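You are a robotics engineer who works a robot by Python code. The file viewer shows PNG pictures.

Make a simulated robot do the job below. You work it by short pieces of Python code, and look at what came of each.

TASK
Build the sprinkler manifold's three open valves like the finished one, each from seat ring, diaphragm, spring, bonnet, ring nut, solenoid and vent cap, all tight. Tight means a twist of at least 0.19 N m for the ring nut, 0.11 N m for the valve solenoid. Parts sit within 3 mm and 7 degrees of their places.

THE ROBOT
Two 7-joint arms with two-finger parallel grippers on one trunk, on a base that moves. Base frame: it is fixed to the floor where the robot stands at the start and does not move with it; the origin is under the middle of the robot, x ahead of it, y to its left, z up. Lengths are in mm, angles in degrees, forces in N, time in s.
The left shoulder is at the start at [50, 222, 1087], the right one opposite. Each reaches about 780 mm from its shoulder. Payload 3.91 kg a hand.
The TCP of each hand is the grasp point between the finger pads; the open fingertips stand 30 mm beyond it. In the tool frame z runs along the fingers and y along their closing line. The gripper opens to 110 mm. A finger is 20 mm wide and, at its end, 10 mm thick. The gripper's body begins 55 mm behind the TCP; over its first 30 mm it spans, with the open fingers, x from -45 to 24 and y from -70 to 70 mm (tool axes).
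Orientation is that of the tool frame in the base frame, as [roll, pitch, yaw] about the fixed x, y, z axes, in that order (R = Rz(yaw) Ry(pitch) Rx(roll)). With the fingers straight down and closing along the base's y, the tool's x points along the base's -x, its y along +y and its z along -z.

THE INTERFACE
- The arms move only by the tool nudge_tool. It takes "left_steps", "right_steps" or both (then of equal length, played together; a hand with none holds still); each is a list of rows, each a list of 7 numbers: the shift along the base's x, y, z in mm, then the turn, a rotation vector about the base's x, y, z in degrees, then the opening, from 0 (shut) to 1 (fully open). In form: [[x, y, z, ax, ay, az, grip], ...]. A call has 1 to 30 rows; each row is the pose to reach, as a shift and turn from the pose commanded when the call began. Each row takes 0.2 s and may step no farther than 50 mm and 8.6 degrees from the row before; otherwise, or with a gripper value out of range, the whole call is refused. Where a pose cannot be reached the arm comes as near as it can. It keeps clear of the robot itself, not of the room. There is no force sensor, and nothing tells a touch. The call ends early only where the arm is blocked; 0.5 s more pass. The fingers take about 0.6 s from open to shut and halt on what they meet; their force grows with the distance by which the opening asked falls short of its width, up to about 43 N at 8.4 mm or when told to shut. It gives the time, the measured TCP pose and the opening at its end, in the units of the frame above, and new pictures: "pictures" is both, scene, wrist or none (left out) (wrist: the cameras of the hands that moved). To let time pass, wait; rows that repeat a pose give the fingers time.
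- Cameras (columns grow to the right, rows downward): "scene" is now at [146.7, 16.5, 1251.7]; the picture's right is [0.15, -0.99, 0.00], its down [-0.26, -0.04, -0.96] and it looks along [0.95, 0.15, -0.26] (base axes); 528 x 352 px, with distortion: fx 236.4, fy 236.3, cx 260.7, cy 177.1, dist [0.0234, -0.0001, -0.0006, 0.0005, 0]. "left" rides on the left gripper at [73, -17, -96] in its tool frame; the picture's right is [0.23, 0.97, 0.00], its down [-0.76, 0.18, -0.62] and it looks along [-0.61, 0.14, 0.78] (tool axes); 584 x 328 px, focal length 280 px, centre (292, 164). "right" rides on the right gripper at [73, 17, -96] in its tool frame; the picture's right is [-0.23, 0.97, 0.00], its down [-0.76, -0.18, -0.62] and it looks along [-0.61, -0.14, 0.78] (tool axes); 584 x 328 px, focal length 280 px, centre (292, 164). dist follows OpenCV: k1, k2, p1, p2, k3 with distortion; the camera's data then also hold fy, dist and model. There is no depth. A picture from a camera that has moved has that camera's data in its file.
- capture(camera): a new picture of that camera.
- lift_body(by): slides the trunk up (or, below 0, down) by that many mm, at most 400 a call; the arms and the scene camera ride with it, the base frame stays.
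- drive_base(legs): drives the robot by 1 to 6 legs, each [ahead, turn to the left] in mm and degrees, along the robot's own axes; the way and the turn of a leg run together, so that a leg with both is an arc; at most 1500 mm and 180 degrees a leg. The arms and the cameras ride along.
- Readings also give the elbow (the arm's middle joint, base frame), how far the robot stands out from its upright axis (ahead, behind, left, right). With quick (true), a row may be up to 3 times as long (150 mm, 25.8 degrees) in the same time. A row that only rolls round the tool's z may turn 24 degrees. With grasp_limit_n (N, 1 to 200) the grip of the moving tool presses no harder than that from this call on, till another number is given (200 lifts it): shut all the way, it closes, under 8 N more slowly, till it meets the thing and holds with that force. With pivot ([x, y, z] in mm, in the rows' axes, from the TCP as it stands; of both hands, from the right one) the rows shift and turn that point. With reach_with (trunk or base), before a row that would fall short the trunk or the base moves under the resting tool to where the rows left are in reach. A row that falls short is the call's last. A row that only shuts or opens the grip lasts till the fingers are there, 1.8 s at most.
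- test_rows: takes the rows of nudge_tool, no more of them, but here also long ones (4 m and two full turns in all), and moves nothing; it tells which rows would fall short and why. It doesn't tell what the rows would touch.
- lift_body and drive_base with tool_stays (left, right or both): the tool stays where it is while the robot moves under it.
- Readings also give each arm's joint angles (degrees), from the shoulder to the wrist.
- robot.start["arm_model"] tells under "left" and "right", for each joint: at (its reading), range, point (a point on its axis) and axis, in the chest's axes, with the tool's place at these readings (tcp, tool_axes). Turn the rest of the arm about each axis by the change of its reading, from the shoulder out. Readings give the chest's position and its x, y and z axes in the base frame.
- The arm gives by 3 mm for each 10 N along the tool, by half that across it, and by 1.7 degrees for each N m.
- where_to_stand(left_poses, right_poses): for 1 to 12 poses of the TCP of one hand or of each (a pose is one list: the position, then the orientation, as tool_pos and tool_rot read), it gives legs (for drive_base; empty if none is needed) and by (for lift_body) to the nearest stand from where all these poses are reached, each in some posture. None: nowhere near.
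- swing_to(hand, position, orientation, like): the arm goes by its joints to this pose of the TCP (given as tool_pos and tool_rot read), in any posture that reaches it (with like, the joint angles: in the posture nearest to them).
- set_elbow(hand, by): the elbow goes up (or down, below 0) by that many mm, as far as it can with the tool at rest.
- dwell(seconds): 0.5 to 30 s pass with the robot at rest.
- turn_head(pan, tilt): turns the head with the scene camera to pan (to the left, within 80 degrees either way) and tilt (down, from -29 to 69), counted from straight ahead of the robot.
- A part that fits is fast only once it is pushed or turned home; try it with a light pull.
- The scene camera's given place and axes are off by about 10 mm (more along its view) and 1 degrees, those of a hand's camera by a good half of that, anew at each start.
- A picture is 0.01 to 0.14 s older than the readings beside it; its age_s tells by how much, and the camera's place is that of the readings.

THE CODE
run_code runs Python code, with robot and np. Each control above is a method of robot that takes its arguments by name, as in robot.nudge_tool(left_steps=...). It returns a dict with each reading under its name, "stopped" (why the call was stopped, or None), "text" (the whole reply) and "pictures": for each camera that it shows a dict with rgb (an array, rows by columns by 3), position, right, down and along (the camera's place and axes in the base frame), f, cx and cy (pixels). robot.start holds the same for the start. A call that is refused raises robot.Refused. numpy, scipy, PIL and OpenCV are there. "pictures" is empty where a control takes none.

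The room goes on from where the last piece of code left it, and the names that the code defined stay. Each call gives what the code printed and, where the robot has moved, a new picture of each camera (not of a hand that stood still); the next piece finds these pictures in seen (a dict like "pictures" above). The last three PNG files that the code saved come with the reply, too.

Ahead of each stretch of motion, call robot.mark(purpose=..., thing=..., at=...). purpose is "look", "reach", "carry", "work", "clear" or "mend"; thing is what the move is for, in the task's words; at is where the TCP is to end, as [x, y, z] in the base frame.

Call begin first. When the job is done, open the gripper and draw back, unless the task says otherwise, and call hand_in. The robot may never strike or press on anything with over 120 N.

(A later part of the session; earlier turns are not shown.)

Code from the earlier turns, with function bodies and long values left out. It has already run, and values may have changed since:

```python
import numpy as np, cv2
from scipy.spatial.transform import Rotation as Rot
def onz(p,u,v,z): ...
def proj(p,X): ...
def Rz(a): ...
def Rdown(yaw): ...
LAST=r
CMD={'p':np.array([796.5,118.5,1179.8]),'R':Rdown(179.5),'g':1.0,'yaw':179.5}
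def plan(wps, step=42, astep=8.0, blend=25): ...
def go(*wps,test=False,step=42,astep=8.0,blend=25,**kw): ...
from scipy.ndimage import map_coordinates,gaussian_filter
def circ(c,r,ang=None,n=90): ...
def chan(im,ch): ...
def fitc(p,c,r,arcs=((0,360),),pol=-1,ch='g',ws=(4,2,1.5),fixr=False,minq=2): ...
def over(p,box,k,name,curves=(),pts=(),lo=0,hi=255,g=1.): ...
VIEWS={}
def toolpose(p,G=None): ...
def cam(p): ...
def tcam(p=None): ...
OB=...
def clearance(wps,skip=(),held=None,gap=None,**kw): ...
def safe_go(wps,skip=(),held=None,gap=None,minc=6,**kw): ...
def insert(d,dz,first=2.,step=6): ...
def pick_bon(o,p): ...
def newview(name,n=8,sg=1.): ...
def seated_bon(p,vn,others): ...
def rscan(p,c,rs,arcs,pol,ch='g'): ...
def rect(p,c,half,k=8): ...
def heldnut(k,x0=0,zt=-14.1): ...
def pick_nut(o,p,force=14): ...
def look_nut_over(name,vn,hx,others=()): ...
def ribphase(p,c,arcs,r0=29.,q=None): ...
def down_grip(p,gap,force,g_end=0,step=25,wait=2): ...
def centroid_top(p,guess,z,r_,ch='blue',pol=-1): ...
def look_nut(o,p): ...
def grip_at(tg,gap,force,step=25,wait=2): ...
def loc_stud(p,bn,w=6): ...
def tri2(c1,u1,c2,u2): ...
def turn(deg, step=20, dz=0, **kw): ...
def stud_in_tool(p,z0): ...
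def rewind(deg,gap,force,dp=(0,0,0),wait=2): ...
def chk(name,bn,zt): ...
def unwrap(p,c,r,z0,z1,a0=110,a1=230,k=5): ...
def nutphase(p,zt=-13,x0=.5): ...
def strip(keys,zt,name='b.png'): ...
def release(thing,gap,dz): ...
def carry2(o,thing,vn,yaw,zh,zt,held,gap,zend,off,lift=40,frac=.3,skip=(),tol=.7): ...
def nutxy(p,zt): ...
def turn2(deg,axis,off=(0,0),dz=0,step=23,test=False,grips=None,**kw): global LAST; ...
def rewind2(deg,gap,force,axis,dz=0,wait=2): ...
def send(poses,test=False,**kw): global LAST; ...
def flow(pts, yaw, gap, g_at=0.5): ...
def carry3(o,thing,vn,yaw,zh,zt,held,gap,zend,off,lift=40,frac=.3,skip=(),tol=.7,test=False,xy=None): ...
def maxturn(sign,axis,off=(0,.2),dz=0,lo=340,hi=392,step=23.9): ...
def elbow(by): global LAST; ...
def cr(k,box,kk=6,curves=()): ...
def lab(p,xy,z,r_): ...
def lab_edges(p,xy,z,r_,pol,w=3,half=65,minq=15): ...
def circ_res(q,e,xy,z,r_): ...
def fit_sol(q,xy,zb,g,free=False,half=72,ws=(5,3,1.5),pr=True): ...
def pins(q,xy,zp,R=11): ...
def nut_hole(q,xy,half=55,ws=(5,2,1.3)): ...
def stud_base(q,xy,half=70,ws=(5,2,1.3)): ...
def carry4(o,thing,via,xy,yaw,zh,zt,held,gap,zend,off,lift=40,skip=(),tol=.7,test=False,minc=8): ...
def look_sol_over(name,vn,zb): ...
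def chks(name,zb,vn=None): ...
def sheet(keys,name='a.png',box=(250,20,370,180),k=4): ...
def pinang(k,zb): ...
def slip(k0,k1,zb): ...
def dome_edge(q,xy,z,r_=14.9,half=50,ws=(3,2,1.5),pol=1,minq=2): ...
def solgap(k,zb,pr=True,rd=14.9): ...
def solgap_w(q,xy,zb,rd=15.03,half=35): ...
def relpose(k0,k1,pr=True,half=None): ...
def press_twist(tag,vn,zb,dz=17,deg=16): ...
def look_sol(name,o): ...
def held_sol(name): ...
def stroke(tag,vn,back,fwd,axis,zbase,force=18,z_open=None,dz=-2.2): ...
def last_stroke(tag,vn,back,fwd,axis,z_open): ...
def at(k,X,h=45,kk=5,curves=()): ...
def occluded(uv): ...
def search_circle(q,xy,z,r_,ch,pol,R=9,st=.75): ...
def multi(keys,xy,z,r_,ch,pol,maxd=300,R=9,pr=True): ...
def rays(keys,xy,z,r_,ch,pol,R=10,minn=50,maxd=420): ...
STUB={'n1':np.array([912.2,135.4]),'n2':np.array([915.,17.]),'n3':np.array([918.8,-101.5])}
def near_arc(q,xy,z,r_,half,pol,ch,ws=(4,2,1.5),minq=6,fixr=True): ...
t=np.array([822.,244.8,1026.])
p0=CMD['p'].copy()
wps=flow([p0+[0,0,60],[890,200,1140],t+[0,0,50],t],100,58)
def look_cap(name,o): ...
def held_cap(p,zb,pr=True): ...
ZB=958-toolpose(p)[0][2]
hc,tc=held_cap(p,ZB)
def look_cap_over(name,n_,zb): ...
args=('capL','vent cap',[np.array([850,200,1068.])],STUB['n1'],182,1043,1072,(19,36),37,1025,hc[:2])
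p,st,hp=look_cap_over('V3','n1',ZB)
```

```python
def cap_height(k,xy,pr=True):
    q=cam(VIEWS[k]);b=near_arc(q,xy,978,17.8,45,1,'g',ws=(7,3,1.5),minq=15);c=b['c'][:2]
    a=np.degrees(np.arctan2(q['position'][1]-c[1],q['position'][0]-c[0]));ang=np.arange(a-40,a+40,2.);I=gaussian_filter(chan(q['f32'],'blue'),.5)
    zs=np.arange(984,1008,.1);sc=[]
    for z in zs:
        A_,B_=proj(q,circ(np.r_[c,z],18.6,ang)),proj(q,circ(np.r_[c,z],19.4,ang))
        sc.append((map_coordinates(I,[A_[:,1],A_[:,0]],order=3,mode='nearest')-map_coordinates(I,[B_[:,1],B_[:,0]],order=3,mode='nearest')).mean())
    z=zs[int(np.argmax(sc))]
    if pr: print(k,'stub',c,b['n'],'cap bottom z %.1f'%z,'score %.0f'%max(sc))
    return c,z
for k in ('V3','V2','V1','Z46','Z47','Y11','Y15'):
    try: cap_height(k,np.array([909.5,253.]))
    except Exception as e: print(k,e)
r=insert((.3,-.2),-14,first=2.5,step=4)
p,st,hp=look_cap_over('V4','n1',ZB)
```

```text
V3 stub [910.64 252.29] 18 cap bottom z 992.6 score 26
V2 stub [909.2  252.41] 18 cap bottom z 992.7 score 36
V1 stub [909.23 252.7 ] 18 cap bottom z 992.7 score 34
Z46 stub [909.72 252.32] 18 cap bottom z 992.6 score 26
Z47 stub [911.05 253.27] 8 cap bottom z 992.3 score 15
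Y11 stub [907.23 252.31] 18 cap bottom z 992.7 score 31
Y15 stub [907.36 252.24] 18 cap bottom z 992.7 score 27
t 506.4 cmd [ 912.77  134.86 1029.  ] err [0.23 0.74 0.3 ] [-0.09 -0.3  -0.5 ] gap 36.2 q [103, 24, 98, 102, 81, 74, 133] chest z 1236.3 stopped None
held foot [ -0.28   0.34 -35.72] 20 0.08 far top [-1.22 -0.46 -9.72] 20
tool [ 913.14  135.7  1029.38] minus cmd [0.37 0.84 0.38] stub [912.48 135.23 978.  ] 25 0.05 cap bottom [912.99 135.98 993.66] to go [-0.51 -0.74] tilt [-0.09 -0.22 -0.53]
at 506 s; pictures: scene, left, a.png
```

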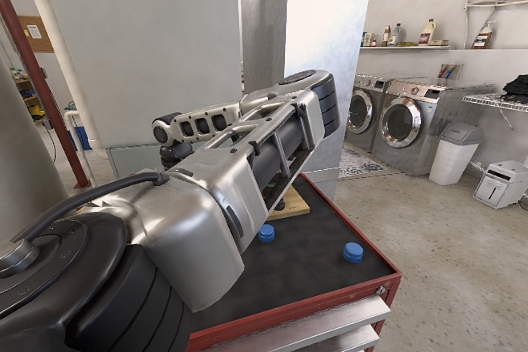

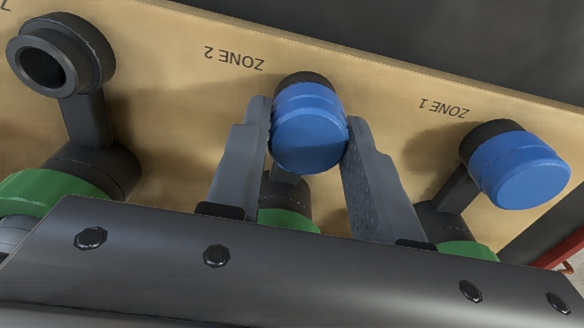

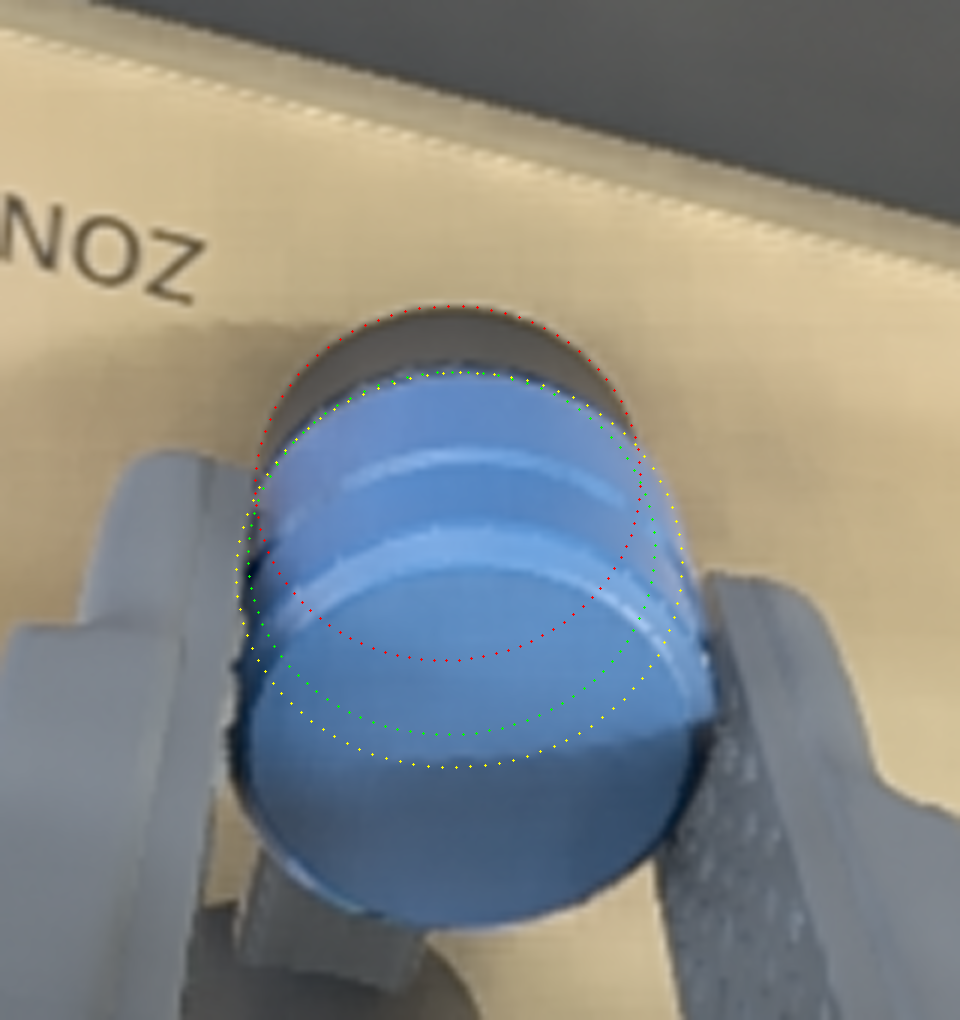

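```python
robot.mark(purpose='work',thing='vent cap',at=[912.4,134.4,1026.])
p0=CMD['p'].copy()
r=send([(p0+[-.4,-.6,z],CMD['R'],0) for z in (-3,-6)],pictures='wrist')
p,st,hp=look_cap_over('V5','n1',ZB);relpose('V4','V5')
r=send([(p0+[-.4,-.6,z],CMD['R'],0) for z in (-10,-14.5)],pictures='wrist')
p,st,hp=look_cap_over('V6','n1',ZB);relpose('V5','V6')
```

```text
t 507.1 cmd [ 912.37  134.26 1023.  ] err [0.63 1.64 3.5 ] [-0.08 -0.5  -0.4 ] gap 36.2 q [103, 24, 99, 102, 81, 74, 133] chest z 1236.4 stopped None
held foot [ -0.25   0.35 -35.72] 20 0.07 far top [-1.26 -0.45 -9.72] 20
tool [ 913.44  135.36 1026.  ] minus cmd [1.07 1.1  3.  ] stub [913.17 135.66 978.  ] 25 0.07 cap bottom [913.43 135.67 990.27] to go [-0.26 -0.01] tilt [-0.05 -0.41 -0.52]
V4 -> V5 shift [ 0.   -0.74 -4.15] rot [0.14, -0.129, -0.011] n 18957 med 2.34
t 507.8 cmd [ 912.37  134.26 1014.5 ] err [ 0.63  1.64 12.  ] [-0.08 -0.6  -0.4 ] gap 36.2 q [103, 24, 99, 101, 82, 74, 133] chest z 1235.8 stopped None
held foot [ -0.25   0.36 -35.72] 20 0.08 far top [-1.19 -0.5  -9.72] 20
tool [ 913.46  135.34 1026.01] minus cmd [ 1.1   1.08 11.51] stub [913.22 135.66 978.  ] 25 0.06 cap bottom [913.51 135.68 990.28] to go [-0.29 -0.01] tilt [-0.02 -0.5  -0.53]
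V5 -> V6 shift [ 0.02 -0.02 -0.03] rot [0.052, -0.074, -0.017] n 18280 med 0.68
at 508 s; pictures: scene, left, a.png
```

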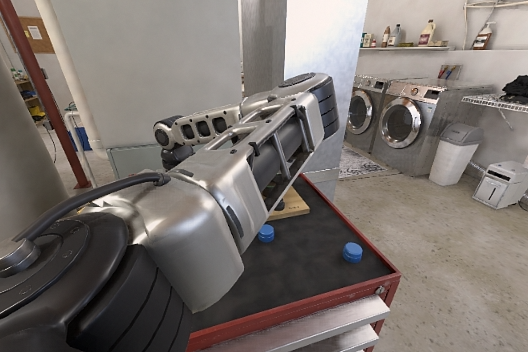

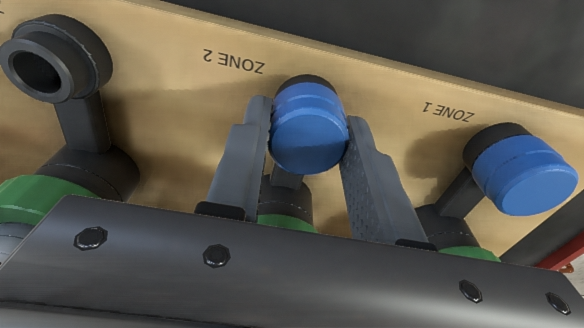

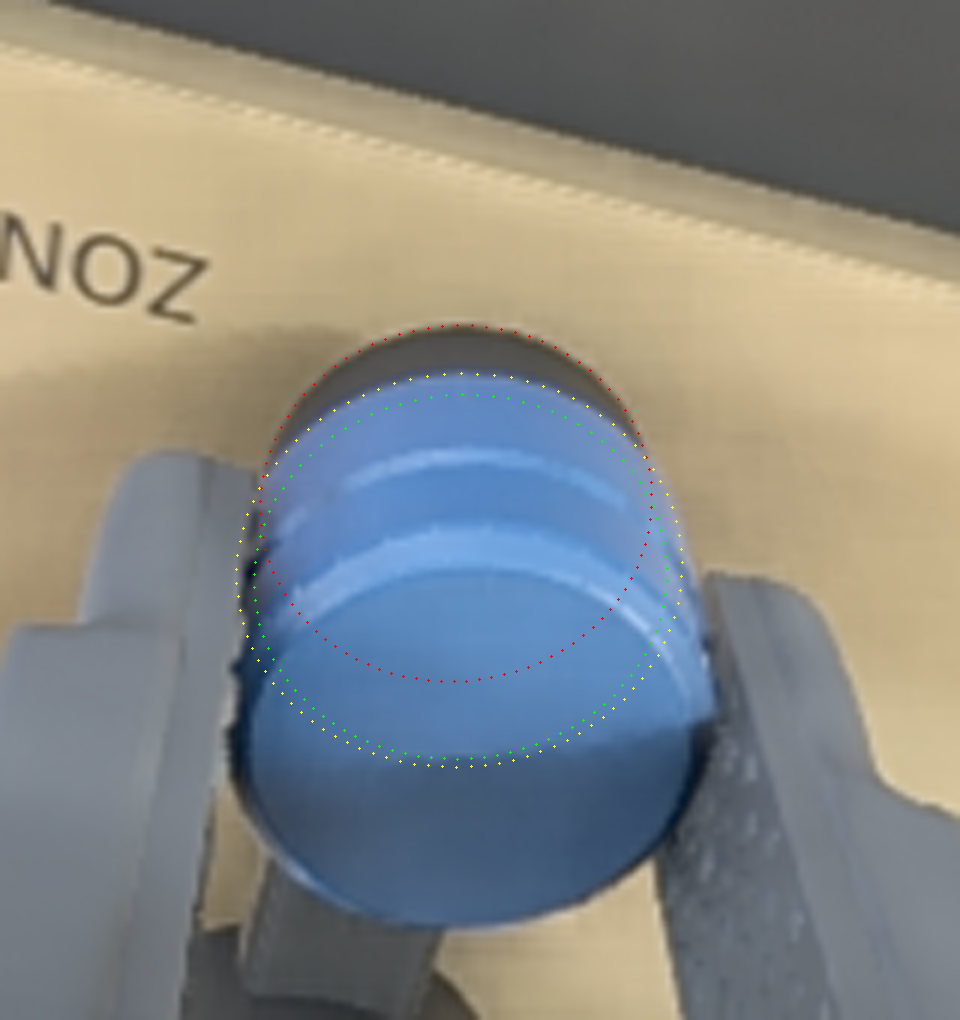

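```python
p0=CMD['p'].copy()
r=send([(np.r_[p0[:2]+[.3,.6],z],CMD['R'],0) for z in (1022,1028.2)],pictures='wrist')
p,st,hp=look_cap_over('V7','n1',ZB);relpose('V6','V7')
```

```text
t 508.5 cmd [ 912.67  134.86 1028.2 ] err [ 1.13  0.54 -2.7 ] [-0.09 -0.2  -0.6 ] gap 36.2 q [103, 24, 98, 102, 81, 74, 133] chest z 1235.7 stopped None
held foot [ -0.25   0.35 -35.72] 20 0.07 far top [-1.19 -0.42 -9.72] 20
tool [ 913.97  135.51 1025.52] minus cmd [ 1.31  0.65 -2.68] stub [912.7  135.47 978.  ] 25 0.06 cap bottom [913.89 135.83 989.8 ] to go [-1.19 -0.36] tilt [-0.04 -0.27 -0.63]
V6 -> V7 shift [0.6  0.35 0.32] rot [-0.128, 0.151, 0.016] n 18755 med 1.66
at 509 s; pictures: scene, right, a.png
```

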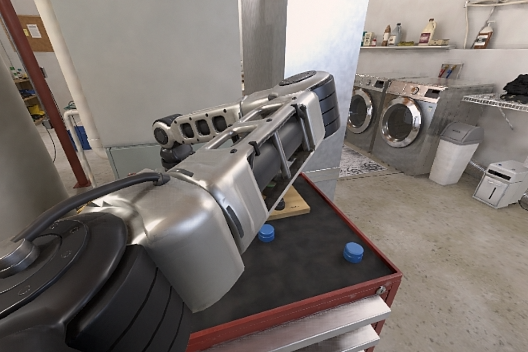

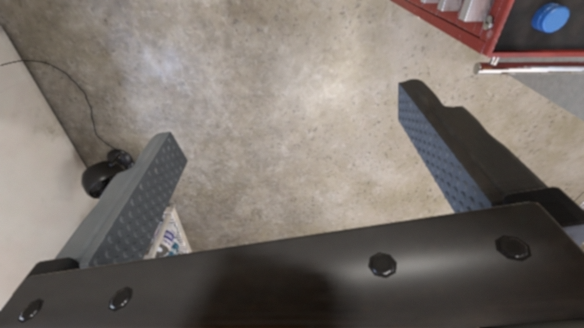

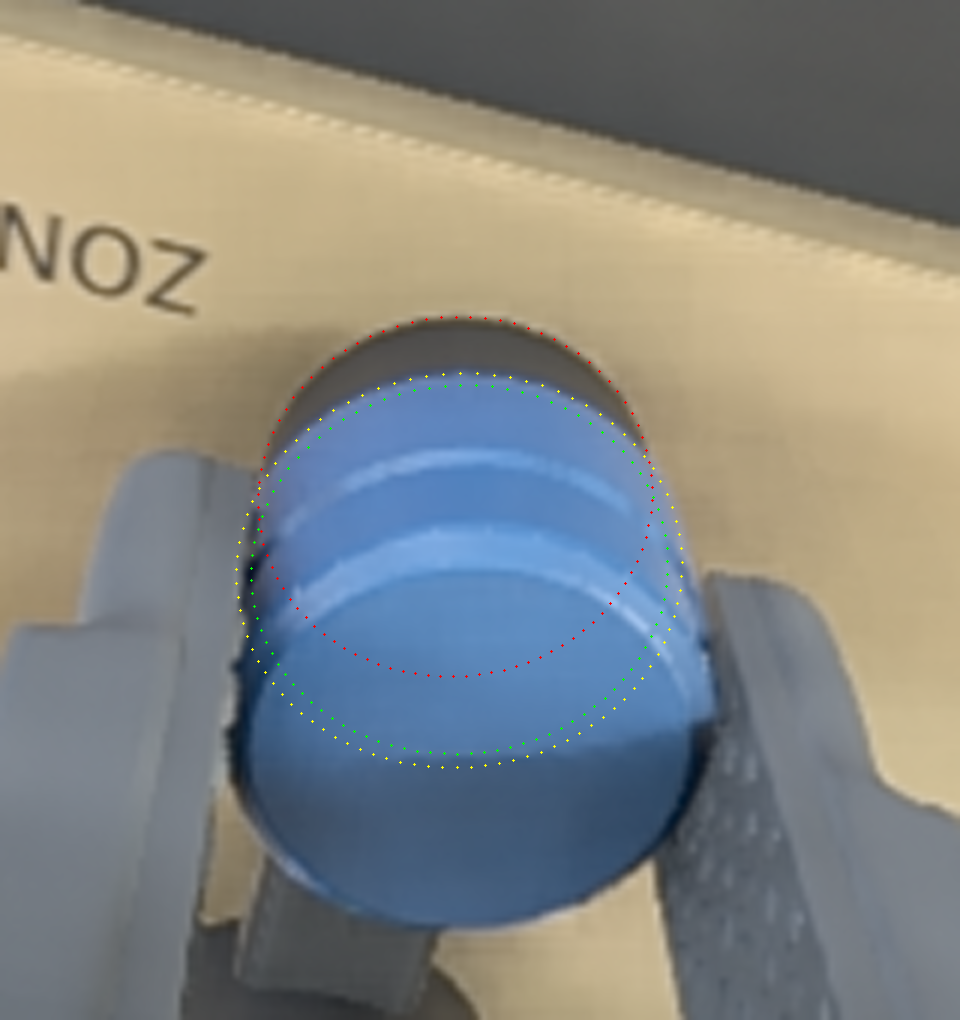

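```python
release('vent cap',54,45)
p=newview('V8',8,.8);relpose('V7','V8')
q=cam(p);b=near_arc(q,STUB['n1'],978,17.8,62,1,'g',ws=(7,3,1.5),minq=15);cap_height('V8',STUB['n1']);cap_height('V8',np.array([909.5,253.]))
sheet(['V7','V8'],box=(240,50,380,190),k=5)
```

```text
t 509.2 cmd [ 912.67  134.86 1028.2 ] err [ 0.83 -0.26  0.8 ] [ 0.09  0.2  -0.5 ] gap 53.6 q [103, 24, 98, 102, 81, 75, 134] chest z 1236.2 stopped None
V7 -> V8 shift [-0.9   0.29  3.36] rot [-0.033, 0.0, -0.036] n 18305 med 1.88
V8 stub [913.21 135.05] 18 cap bottom z 992.8 score 48
V8 stub [910.61 252.58] 18 cap bottom z 992.8 score 28
at 509 s; pictures: scene, left, a.png
```

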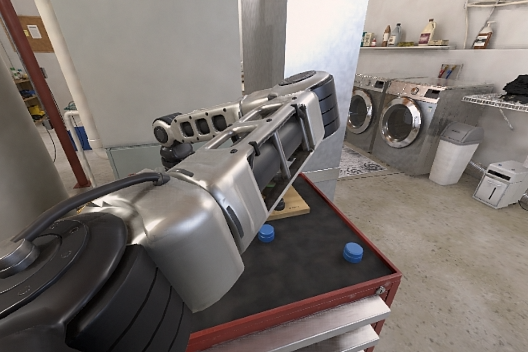

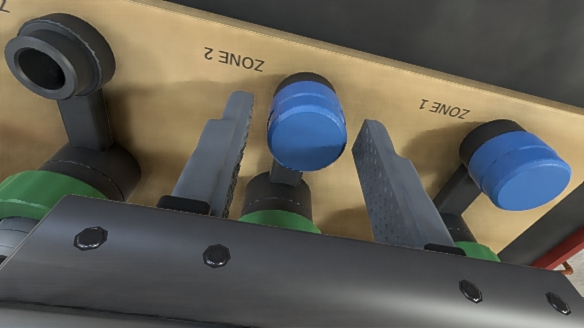

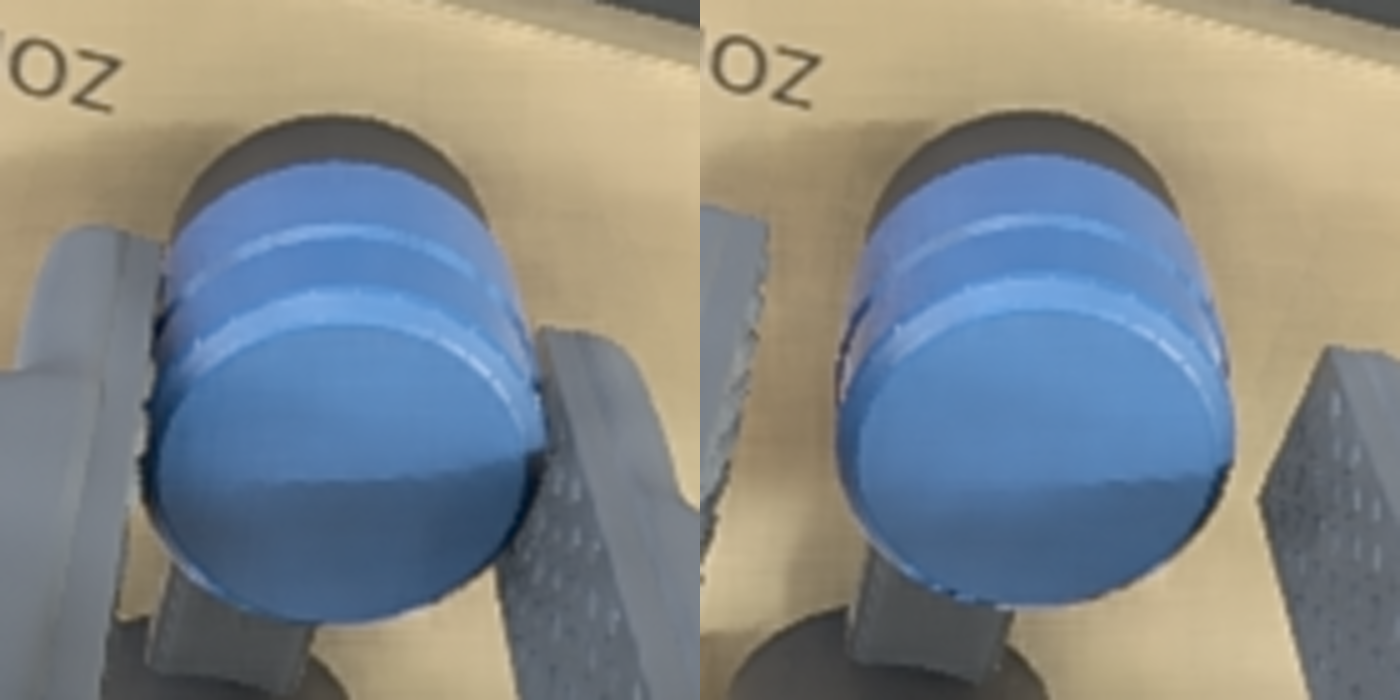

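```python
OB['n1'][2:]=[20,1019]
t=np.array([831.7,-41.,1026.]);p0=CMD['p'].copy()
wps=flow([p0+[0,0,46],t+[8,20,42],t],158,58)
robot.mark(purpose='reach',thing='vent cap',at=[831.7,-41.,993.5])
r=safe_go(wps,skip=('n1','capM'),astep=8.4,minc=10)
p,c,tp=look_cap('V9','capM')
```

```text
clearance [(12.8, 'v1'), (37.7, 'v1n'), (40.2, 'n2'), (40.2, 'v0')]
t 511.0 cmd [ 831.7  -41.  1026. ] err [ 0.1  0.2 -0.4] [ 0.26  0.11 -0.7 ] gap 57.6 q [101, -7, 104, 108, 83, 74, 134] chest z 1238.9 stopped None
score 15.304306 top [832.56 -42.15 985.8 ] r 16.06 rms 0.28 n 64 foot [832.51 -41.53 958.  ] 24 tool [ 832.04  -40.87 1026.05] minus cmd [0.34 0.13 0.05]
at 511 s; pictures: scene, left, a.png
```

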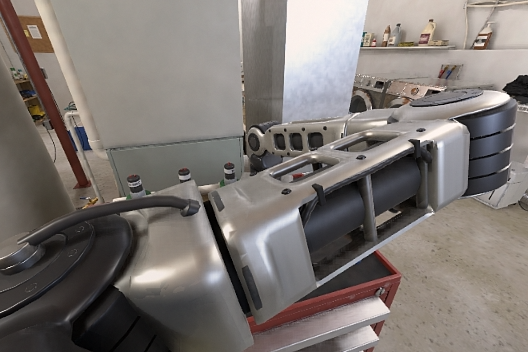

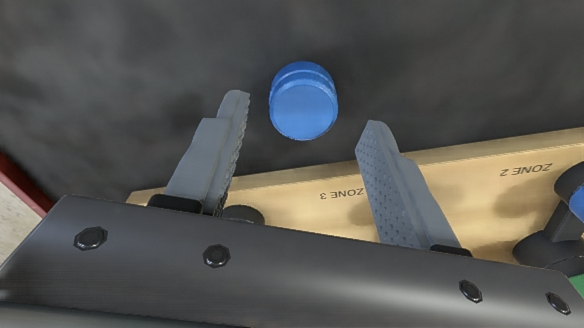

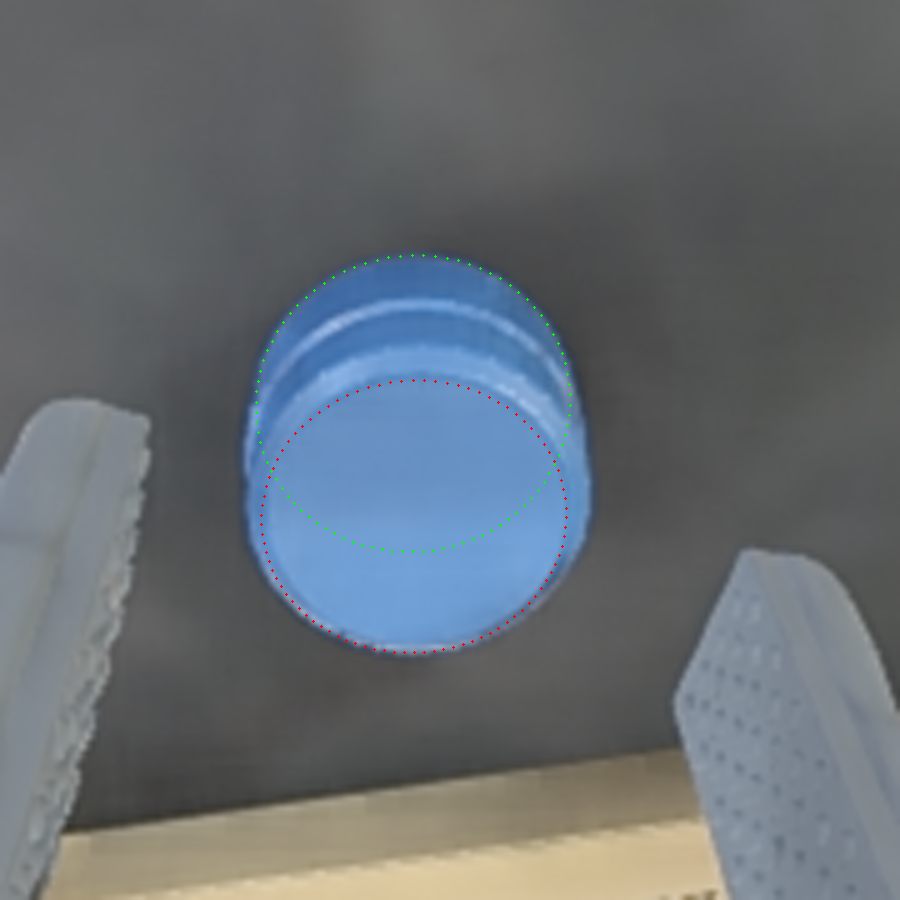

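```python
r=grip_at(np.array([832.0,-41.6,993.5]),52,200,step=20,wait=1)
p=newview('V10',6,.8);ZB=958-toolpose(p)[0][2];hc,tc=held_cap(p,ZB)
assert 35<LAST['left_finger_gap']<38 and np.linalg.norm(hc[:2])<3.5
STUB['n2']=np.array([915.4,17.0])
args=('capM','vent cap',[np.array([852,-27,1066.])],STUB['n2'],176,1043,1070,(19,36),37,1026,hc[:2])
carry4(*args,lift=45,skip=('n2',),test=True)
carry4(*args,lift=45,skip=('n2',))
p,st,hp=look_cap_over('V11','n2',ZB);cap_height('V11',STUB['n1'])
```

```text
t 512.0 cmd [832.  -41.6 993.5] err [ 0.1 -1.9 -2.2] [-0.33  0.24 -0.7 ] gap 52.3 q [97, -6, 108, 107, 88, 72, 133] chest z 1238.9 stopped None
t 512.8 cmd [832.  -41.6 993.5] err [ 0.1 -1.8 -1.7] [-0.33  0.24 -0.7 ] gap 36.4 q [98, -6, 108, 107, 88, 72, 133] chest z 1238.9 stopped None
held foot [ -0.49   0.32 -34.07] 20 0.06 far top [-1.65 -0.4  -8.07] 20
clearance [(12.8, 'v2'), (24.5, 'v2n'), (41.3, 'v1'), (41.5, 'v3')]
every row is in reach 6
t 513.9 cmd [ 832.   -41.6 1038.5] err [-0.9  0.8  0.6] [-0.37  0.15 -0.7 ] gap 36.4 q [104, -8, 103, 109, 81, 75, 134] chest z 1233.6 stopped None
clearance [(13.2, 'v2'), (24.5, 'v2n'), (41.4, 'v1'), (41.6, 'v3')]
t 515.7 cmd [ 915.86   16.65 1043.  ] err [1.64 1.35 0.7 ] [-0.02 -0.2  -0.7 ] gap 36.4 q [102, 11, 100, 95, 79, 77, 147] chest z 1234.9 stopped None
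held foot [ -0.54   0.34 -34.07] 20 0.06 far top [-1.47 -0.47 -8.07] 20
tool [ 918.34   17.38 1044.31] minus cmd [2.48 0.73 1.31] stub [916.57  16.37 978.  ] 25 0.06 cap bottom [ 917.94   17.76 1010.23] to go [-1.37 -1.39] tilt [-0.   -0.18 -0.74]
V11 stub [914.  133.7] 18 cap bottom z 992.7 score 30
at 516 s; pictures: scene, left, a.png
```

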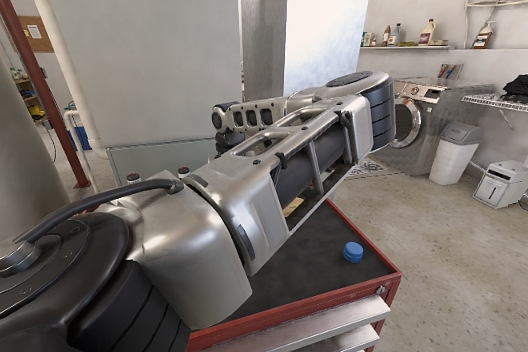

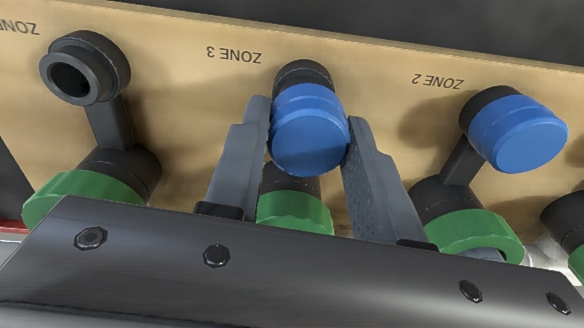

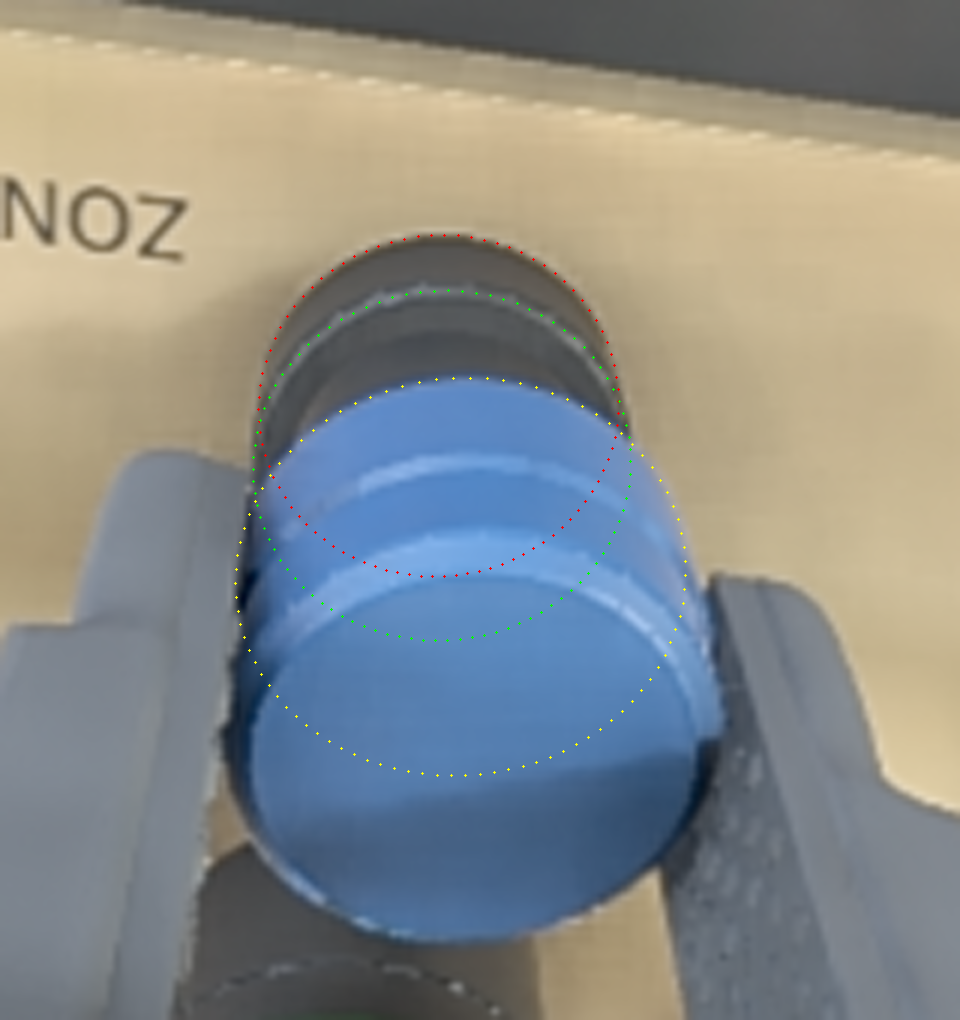

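```python
r=insert((-.8,-1.2),-15,first=3,step=4)
p,st,hp=look_cap_over('V12','n2',ZB)
```

```text
t 516.8 cmd [ 915.06   15.45 1028.  ] err [2.14 1.65 1.8 ] [ 0.17 -0.41 -0.8 ] gap 36.4 q [101, 11, 101, 95, 80, 76, 147] chest z 1234.9 stopped None
held foot [ -0.55   0.31 -34.07] 20 0.09 far top [-1.53 -0.47 -8.07] 20
tool [ 916.76   16.32 1029.49] minus cmd [1.7  0.88 1.49] stub [915.89  16.8  978.  ] 25 0.06 cap bottom [916.42  16.79 995.42] to go [-0.53  0.01] tilt [ 0.18 -0.3  -0.79]
at 517 s; pictures: scene, left, a.png
```

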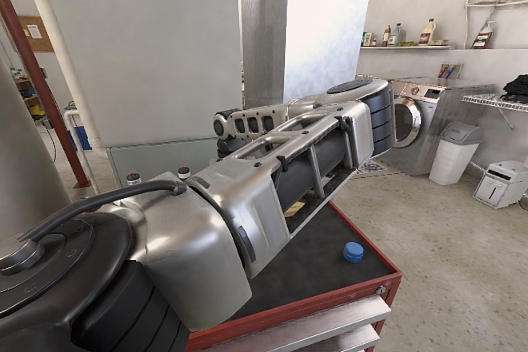

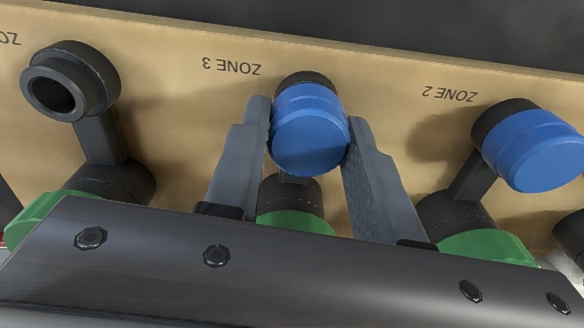

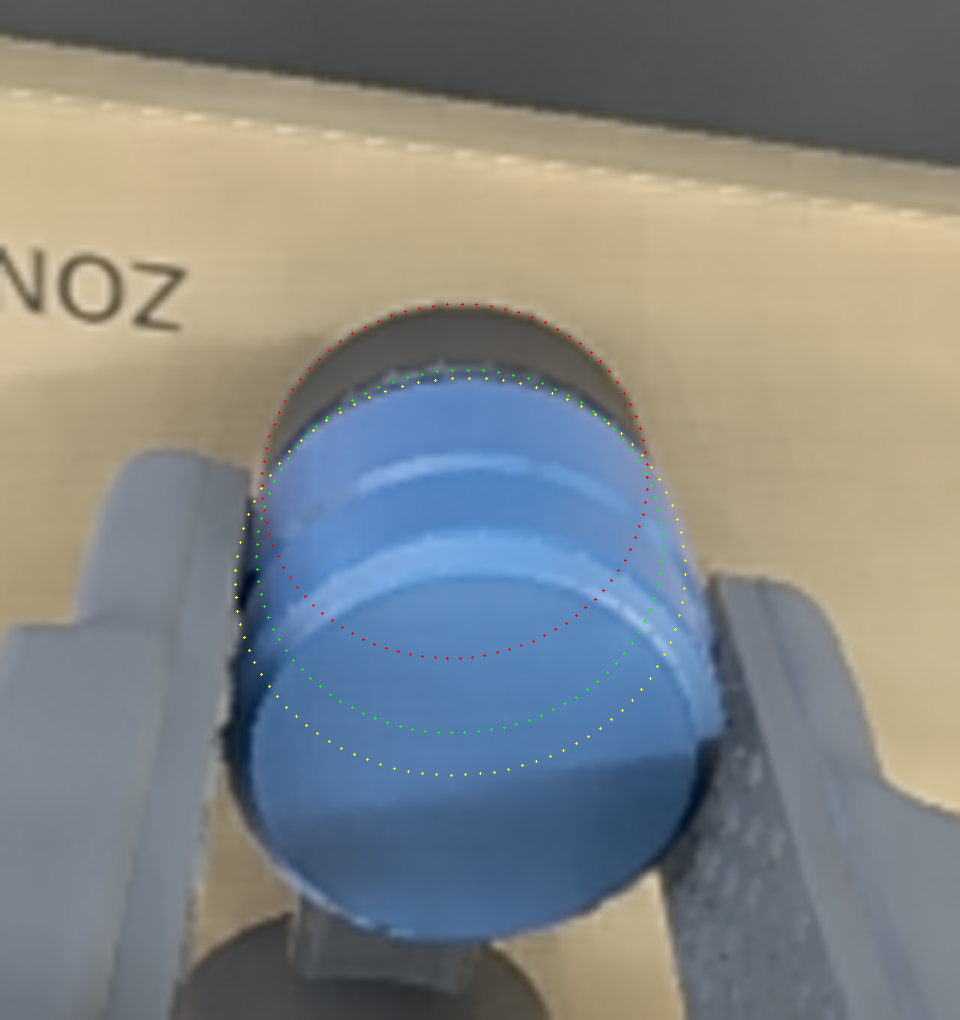

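```python
def press_cap(tag,n_,zb,d=(0,0)):
    zs=990.3-zb;p0=CMD['p'].copy();xy=p0[:2]+d
    robot.mark(purpose='work',thing='vent cap',at=[float(xy[0]),float(xy[1]),float(zs)])
    send([(np.r_[xy,z],CMD['R'],0) for z in np.linspace(p0[2],zs-12,5)[1:]],pictures='wrist')
    p,st,hp=look_cap_over(tag+'a',n_,zb);assert hp[2]<992.3,'not home'
    z1=LAST['left_tool_pos'][2]
    send([(np.r_[xy,z],CMD['R'],0) for z in (z1-5,z1+1)],pictures='wrist')
    p=newview(tag+'b',8,.8);relpose(tag+'a',tag+'b')
    release('vent cap',54,45)
    p=newview(tag+'c',8,.8);relpose(tag+'b',tag+'c');cap_height(tag+'c',STUB[n_])
    sheet([tag+'a',tag+'b',tag+'c'],box=(240,50,380,190),k=3)
press_cap('V13','n2',ZB,(.2,0))
```

```text
t 517.9 cmd [ 915.26   15.45 1012.37] err [ 1.74  0.55 11.43] [ 0.24 -0.82 -0.9 ] gap 36.4 q [100, 12, 102, 95, 81, 75, 147] chest z 1233.9 stopped None
held foot [ -0.46   0.35 -34.07] 20 0.07 far top [-1.33 -0.48 -8.07] 20
tool [ 917.42   16.1  1023.81] minus cmd [ 2.15  0.65 11.44] stub [916.54  16.95 978.  ] 25 0.05 cap bottom [917.49  16.59 989.74] to go [-0.94  0.36] tilt [ 0.19 -0.83 -0.94]
t 518.8 cmd [ 915.26   15.45 1024.8 ] err [ 1.44  0.85 -0.6 ] [-0.05 -0.6  -0.7 ] gap 36.4 q [100, 11, 102, 95, 81, 75, 147] chest z 1234.8 stopped None
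V13a -> V13b shift [0.17 0.58 0.39] rot [0.022, 0.055, 0.141] n 20254 med 1.55
t 519.6 cmd [ 915.26   15.45 1024.8 ] err [-0.66 -0.95  1.1 ] [-0.3   0.02 -0.8 ] gap 53.6 q [101, 12, 102, 95, 80, 76, 147] chest z 1235.6 stopped None
V13b -> V13c shift [-1.11 -0.58  2.13] rot [-0.499, 0.251, -0.052] n 20198 med 2.04
V13c stub [914.53  15.86] 18 cap bottom z 992.8 score 49
at 520 s; pictures: scene, left, a.png
```

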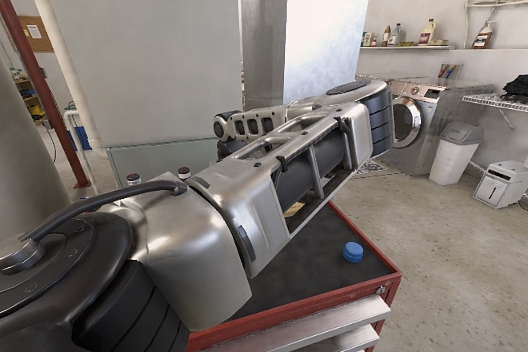

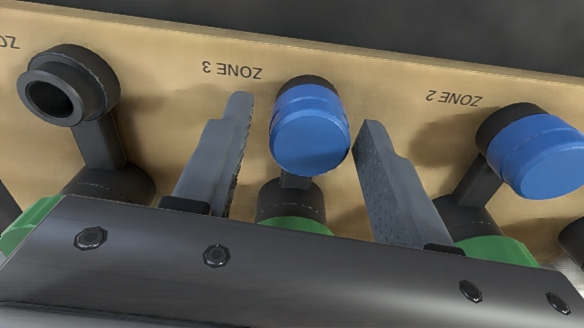

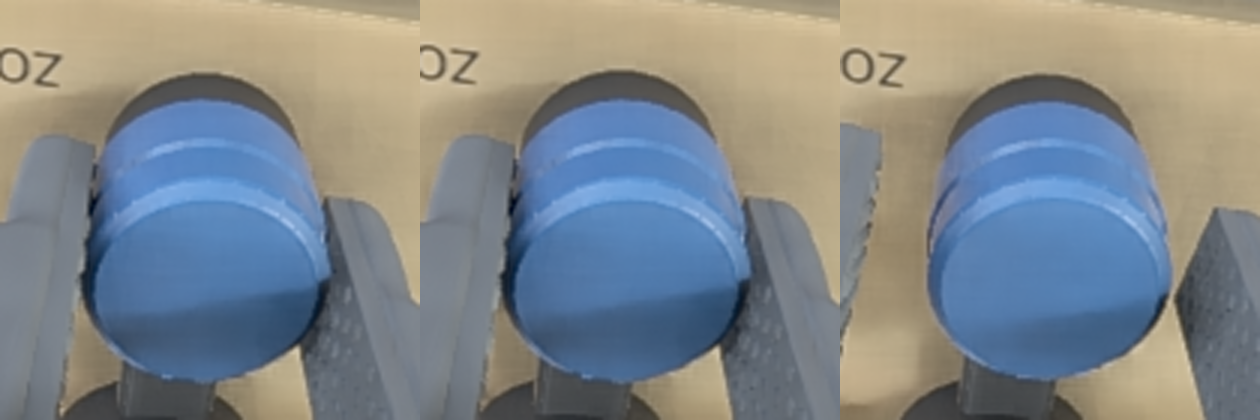

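```python
OB['n2'][2:]=[20,1019]
t=np.array([723.1,-206.9,1026.]);p0=CMD['p'].copy()
for yw in (130,140):
    wps=flow([p0+[0,0,48],t+[15,18,44],t],yw,58);print(yw,go(*(wps+[(t-[0,0,32],yw,52)]),test=True,astep=8.4))
wps=flow([p0+[0,0,48],t+[15,18,44],t],135,58)
robot.mark(purpose='reach',thing='vent cap',at=[723.1,-206.9,993.5])
r=safe_go(wps,skip=('n2','capR'),astep=8.4,minc=10)
p,c,tp=look_cap('V14','capR')
```

```text
130 every row is in reach
140 every row is in reach
clearance [(12.9, 'v2'), (34.9, 'v2n'), (41.2, 'v3'), (42.9, 'v1')]
t 522.8 cmd [ 723.1 -206.9 1026. ] err [-0.4  0.   0.9] [ 0.14  0.14 -0.9 ] gap 57.3 q [118, -20, 133, 97, 63, 58, 152] chest z 1238.0 stopped None
score 17.27792 top [ 724.22 -208.44  985.8 ] r 16.10 rms 0.23 n 63 foot [ 724.31 -208.12  958.  ] 24 tool [ 722.7  -207.53 1027.21] minus cmd [-0.4  -0.63  1.21]
at 523 s; pictures: scene, left, a.png
```

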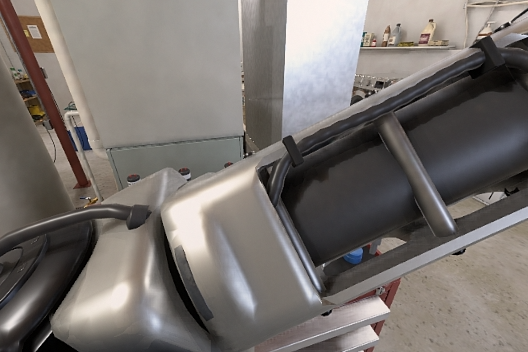

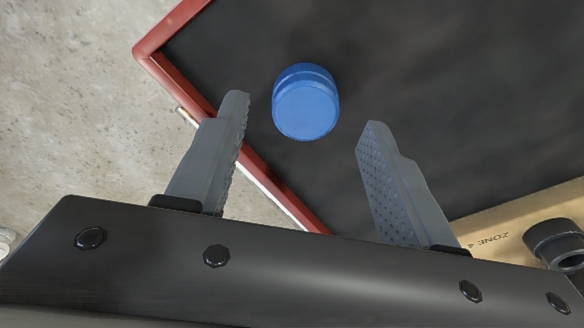

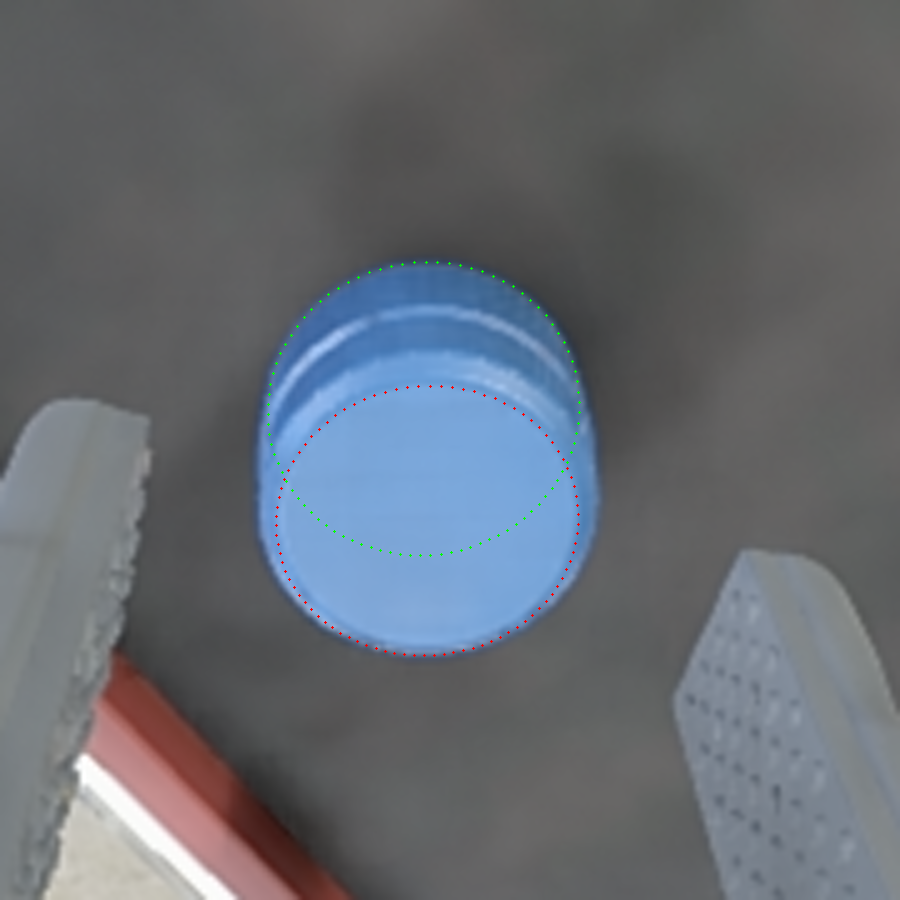

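```python
q=cam(p);rim=[onz(q,*uv,958) for uv in ((244,140),(290,189),(160,52),(205,10))];print(rim)
assert max(rim[0][1],rim[1][1])<-250 and rim[3][0]<683
r=grip_at(np.array([724.0,-207.4,993.5]),52,200,step=20,wait=1)
p=newview('V15',6,.8);ZB=958-toolpose(p)[0][2];hc,tc=held_cap(p,ZB)
assert 35<LAST['left_finger_gap']<38 and np.linalg.norm(hc[:2])<3.5
STUB['n3']=np.array([918.4,-101.3])
for yw in (160,164): carry4('capR','vent cap',[np.array([800,-165,1066.])],STUB['n3'],yw,1042,1070,(19,36),37,1026,hc[:2],lift=45,skip=('n3',),test=True)
```

```text
[array([ 731.49, -260.8 ,  958.  ]), array([ 787.36, -259.08,  958.  ]), array([ 659.93, -263.65,  958.  ]), array([ 658.06, -227.64,  958.  ])]
t 524.1 cmd [ 724.  -207.4  993.5] err [-2.1  0.5  0.8] [ 0.14  0.28 -0.8 ] gap 51.3 q [114, -19, 134, 96, 66, 55, 150] chest z 1238.0 stopped None
t 524.8 cmd [ 724.  -207.4  993.5] err [-2.2  0.4  0.8] [ 0.14  0.28 -0.8 ] gap 36.8 q [114, -19, 134, 96, 66, 55, 150] chest z 1238.0 stopped None
held foot [  2.     0.34 -36.07] 20 0.05 far top [  1.13  -0.08 -10.07] 20
clearance [(10.9, 'v3'), (27.2, 'v3n'), (51.4, 'v2'), (63.1, 'n2')]
every row is in reach 8
clearance [(12.5, 'v3'), (27.3, 'v3n'), (49.3, 'v2'), (63.0, 'n2')]
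every row is in reach 8
at 525 s; pictures: scene, left
```

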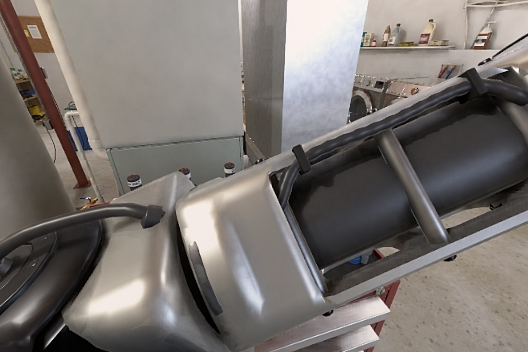

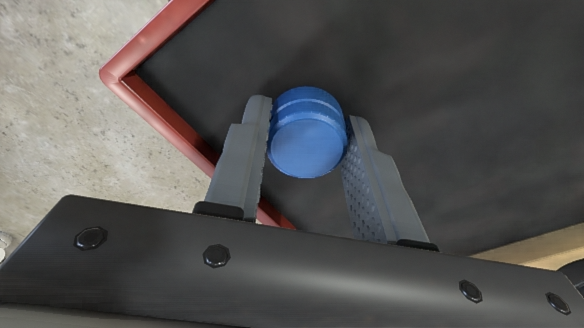

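```python
carry4('capR','vent cap',[np.array([800,-165,1066.])],STUB['n3'],163,1042.5,1070,(19,36),37,1026,hc[:2],lift=45,skip=('n3',))
p,st,hp=look_cap_over('V16','n3',ZB);cap_height('V16',STUB['n2'])
```

```text
t 525.9 cmd [ 724.  -207.4 1038.5] err [-1.3  1.1  1.3] [ 0.14  0.28 -0.8 ] gap 37.5 q [120, -21, 132, 97, 62, 60, 152] chest z 1237.5 stopped None
Traceback (most recent call last):
  File "code209", line 1, in <module>
    carry4('capR','vent cap',[np.array([800,-165,1066.])],STUB['n3'],163,1042.5,1070,(19,36),37,1026,hc[:2],lift=45,skip=('n3',))
    ~~~~~~^^^^^^^^^^^^^^^^^^^^^^^^^^^^^^^^^^^^^^^^^^^^^^^^^^^^^^^^^^^^^^^^^^^^^^^^^^^^^^^^^^^^^^^^^^^^^^^^^^^^^^^^^^^^^^^^^^^^^^^
  File "code148", line 12, in carry4
    assert abs(LAST['left_finger_gap']-g0)<tol,'lost'
           ^^^^^^^^^^^^^^^^^^^^^^^^^^^^^^^^^^^
AssertionError: lost
at 526 s; pictures: scene, left
```

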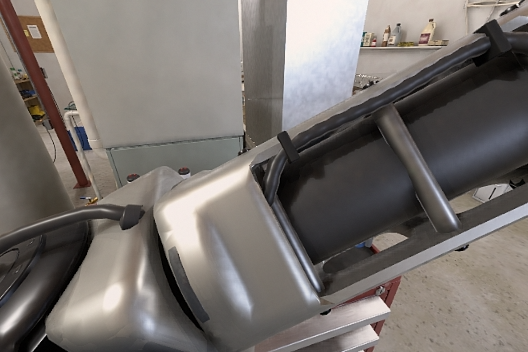

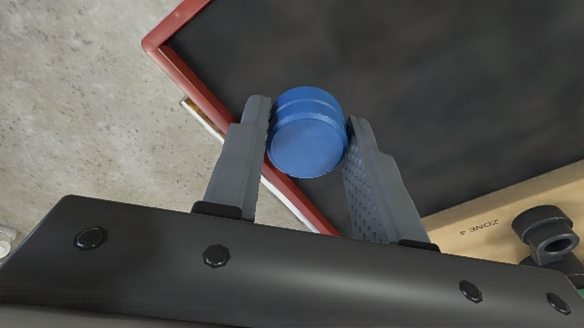

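```python
p=newview('V15b',6,.8);hc2,tc2=held_cap(p,ZB);assert np.linalg.norm(hc2-hc)<.6 and np.linalg.norm(tc2-tc)<.8
yaw=163;V=lambda z:np.r_[STUB['n3'],z]-Rz(yaw-180)@np.array([hc2[0],hc2[1],0.])
wps=flow([np.array([800,-165,1066.]),V(1070),V(1045.5)],yaw,0)
assert clearance(wps,('n3',),(19,36),37)>=8
t_=go(*wps,test=True,astep=8.4);assert t_.startswith('every row'),t_
ps,yw=plan(wps,astep=8.4);ps+=[(V(1043.5),Rdown(yaw),0),(V(1042.5),Rdown(yaw),0)]
r=send(ps,pictures='wrist');CMD['yaw']=yw
p,st,hp=look_cap_over('V16','n3',ZB);cap_height('V16',STUB['n2'])
```

```text
held foot [  1.97   0.37 -36.07] 20 0.05 far top [  1.12  -0.14 -10.07] 20
clearance [(12.5, 'v3'), (27.3, 'v3n'), (49.9, 'v2'), (64.0, 'n2')]
t 528.1 cmd [ 916.41 -101.08 1042.5 ] err [0.69 0.58 1.2 ] [-0.06 -0.19 -0.7 ] gap 36.6 q [114, 10, 118, 79, 58, 65, 161] chest z 1237.6 stopped None
held foot [  1.91   0.41 -36.07] 20 0.07 far top [  0.99  -0.25 -10.07] 20
tool [ 917.36 -100.48 1044.46] minus cmd [0.95 0.6  1.96] stub [ 917.68 -101.2   978.  ] 25 0.05 cap bottom [ 919.42 -100.74 1008.41] to go [-1.74 -0.46] tilt [-0.1  -0.18 -0.7 ]
V16 stub [915.13  16.45] 18 cap bottom z 992.7 score 36
at 528 s; pictures: scene, left, a.png
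```

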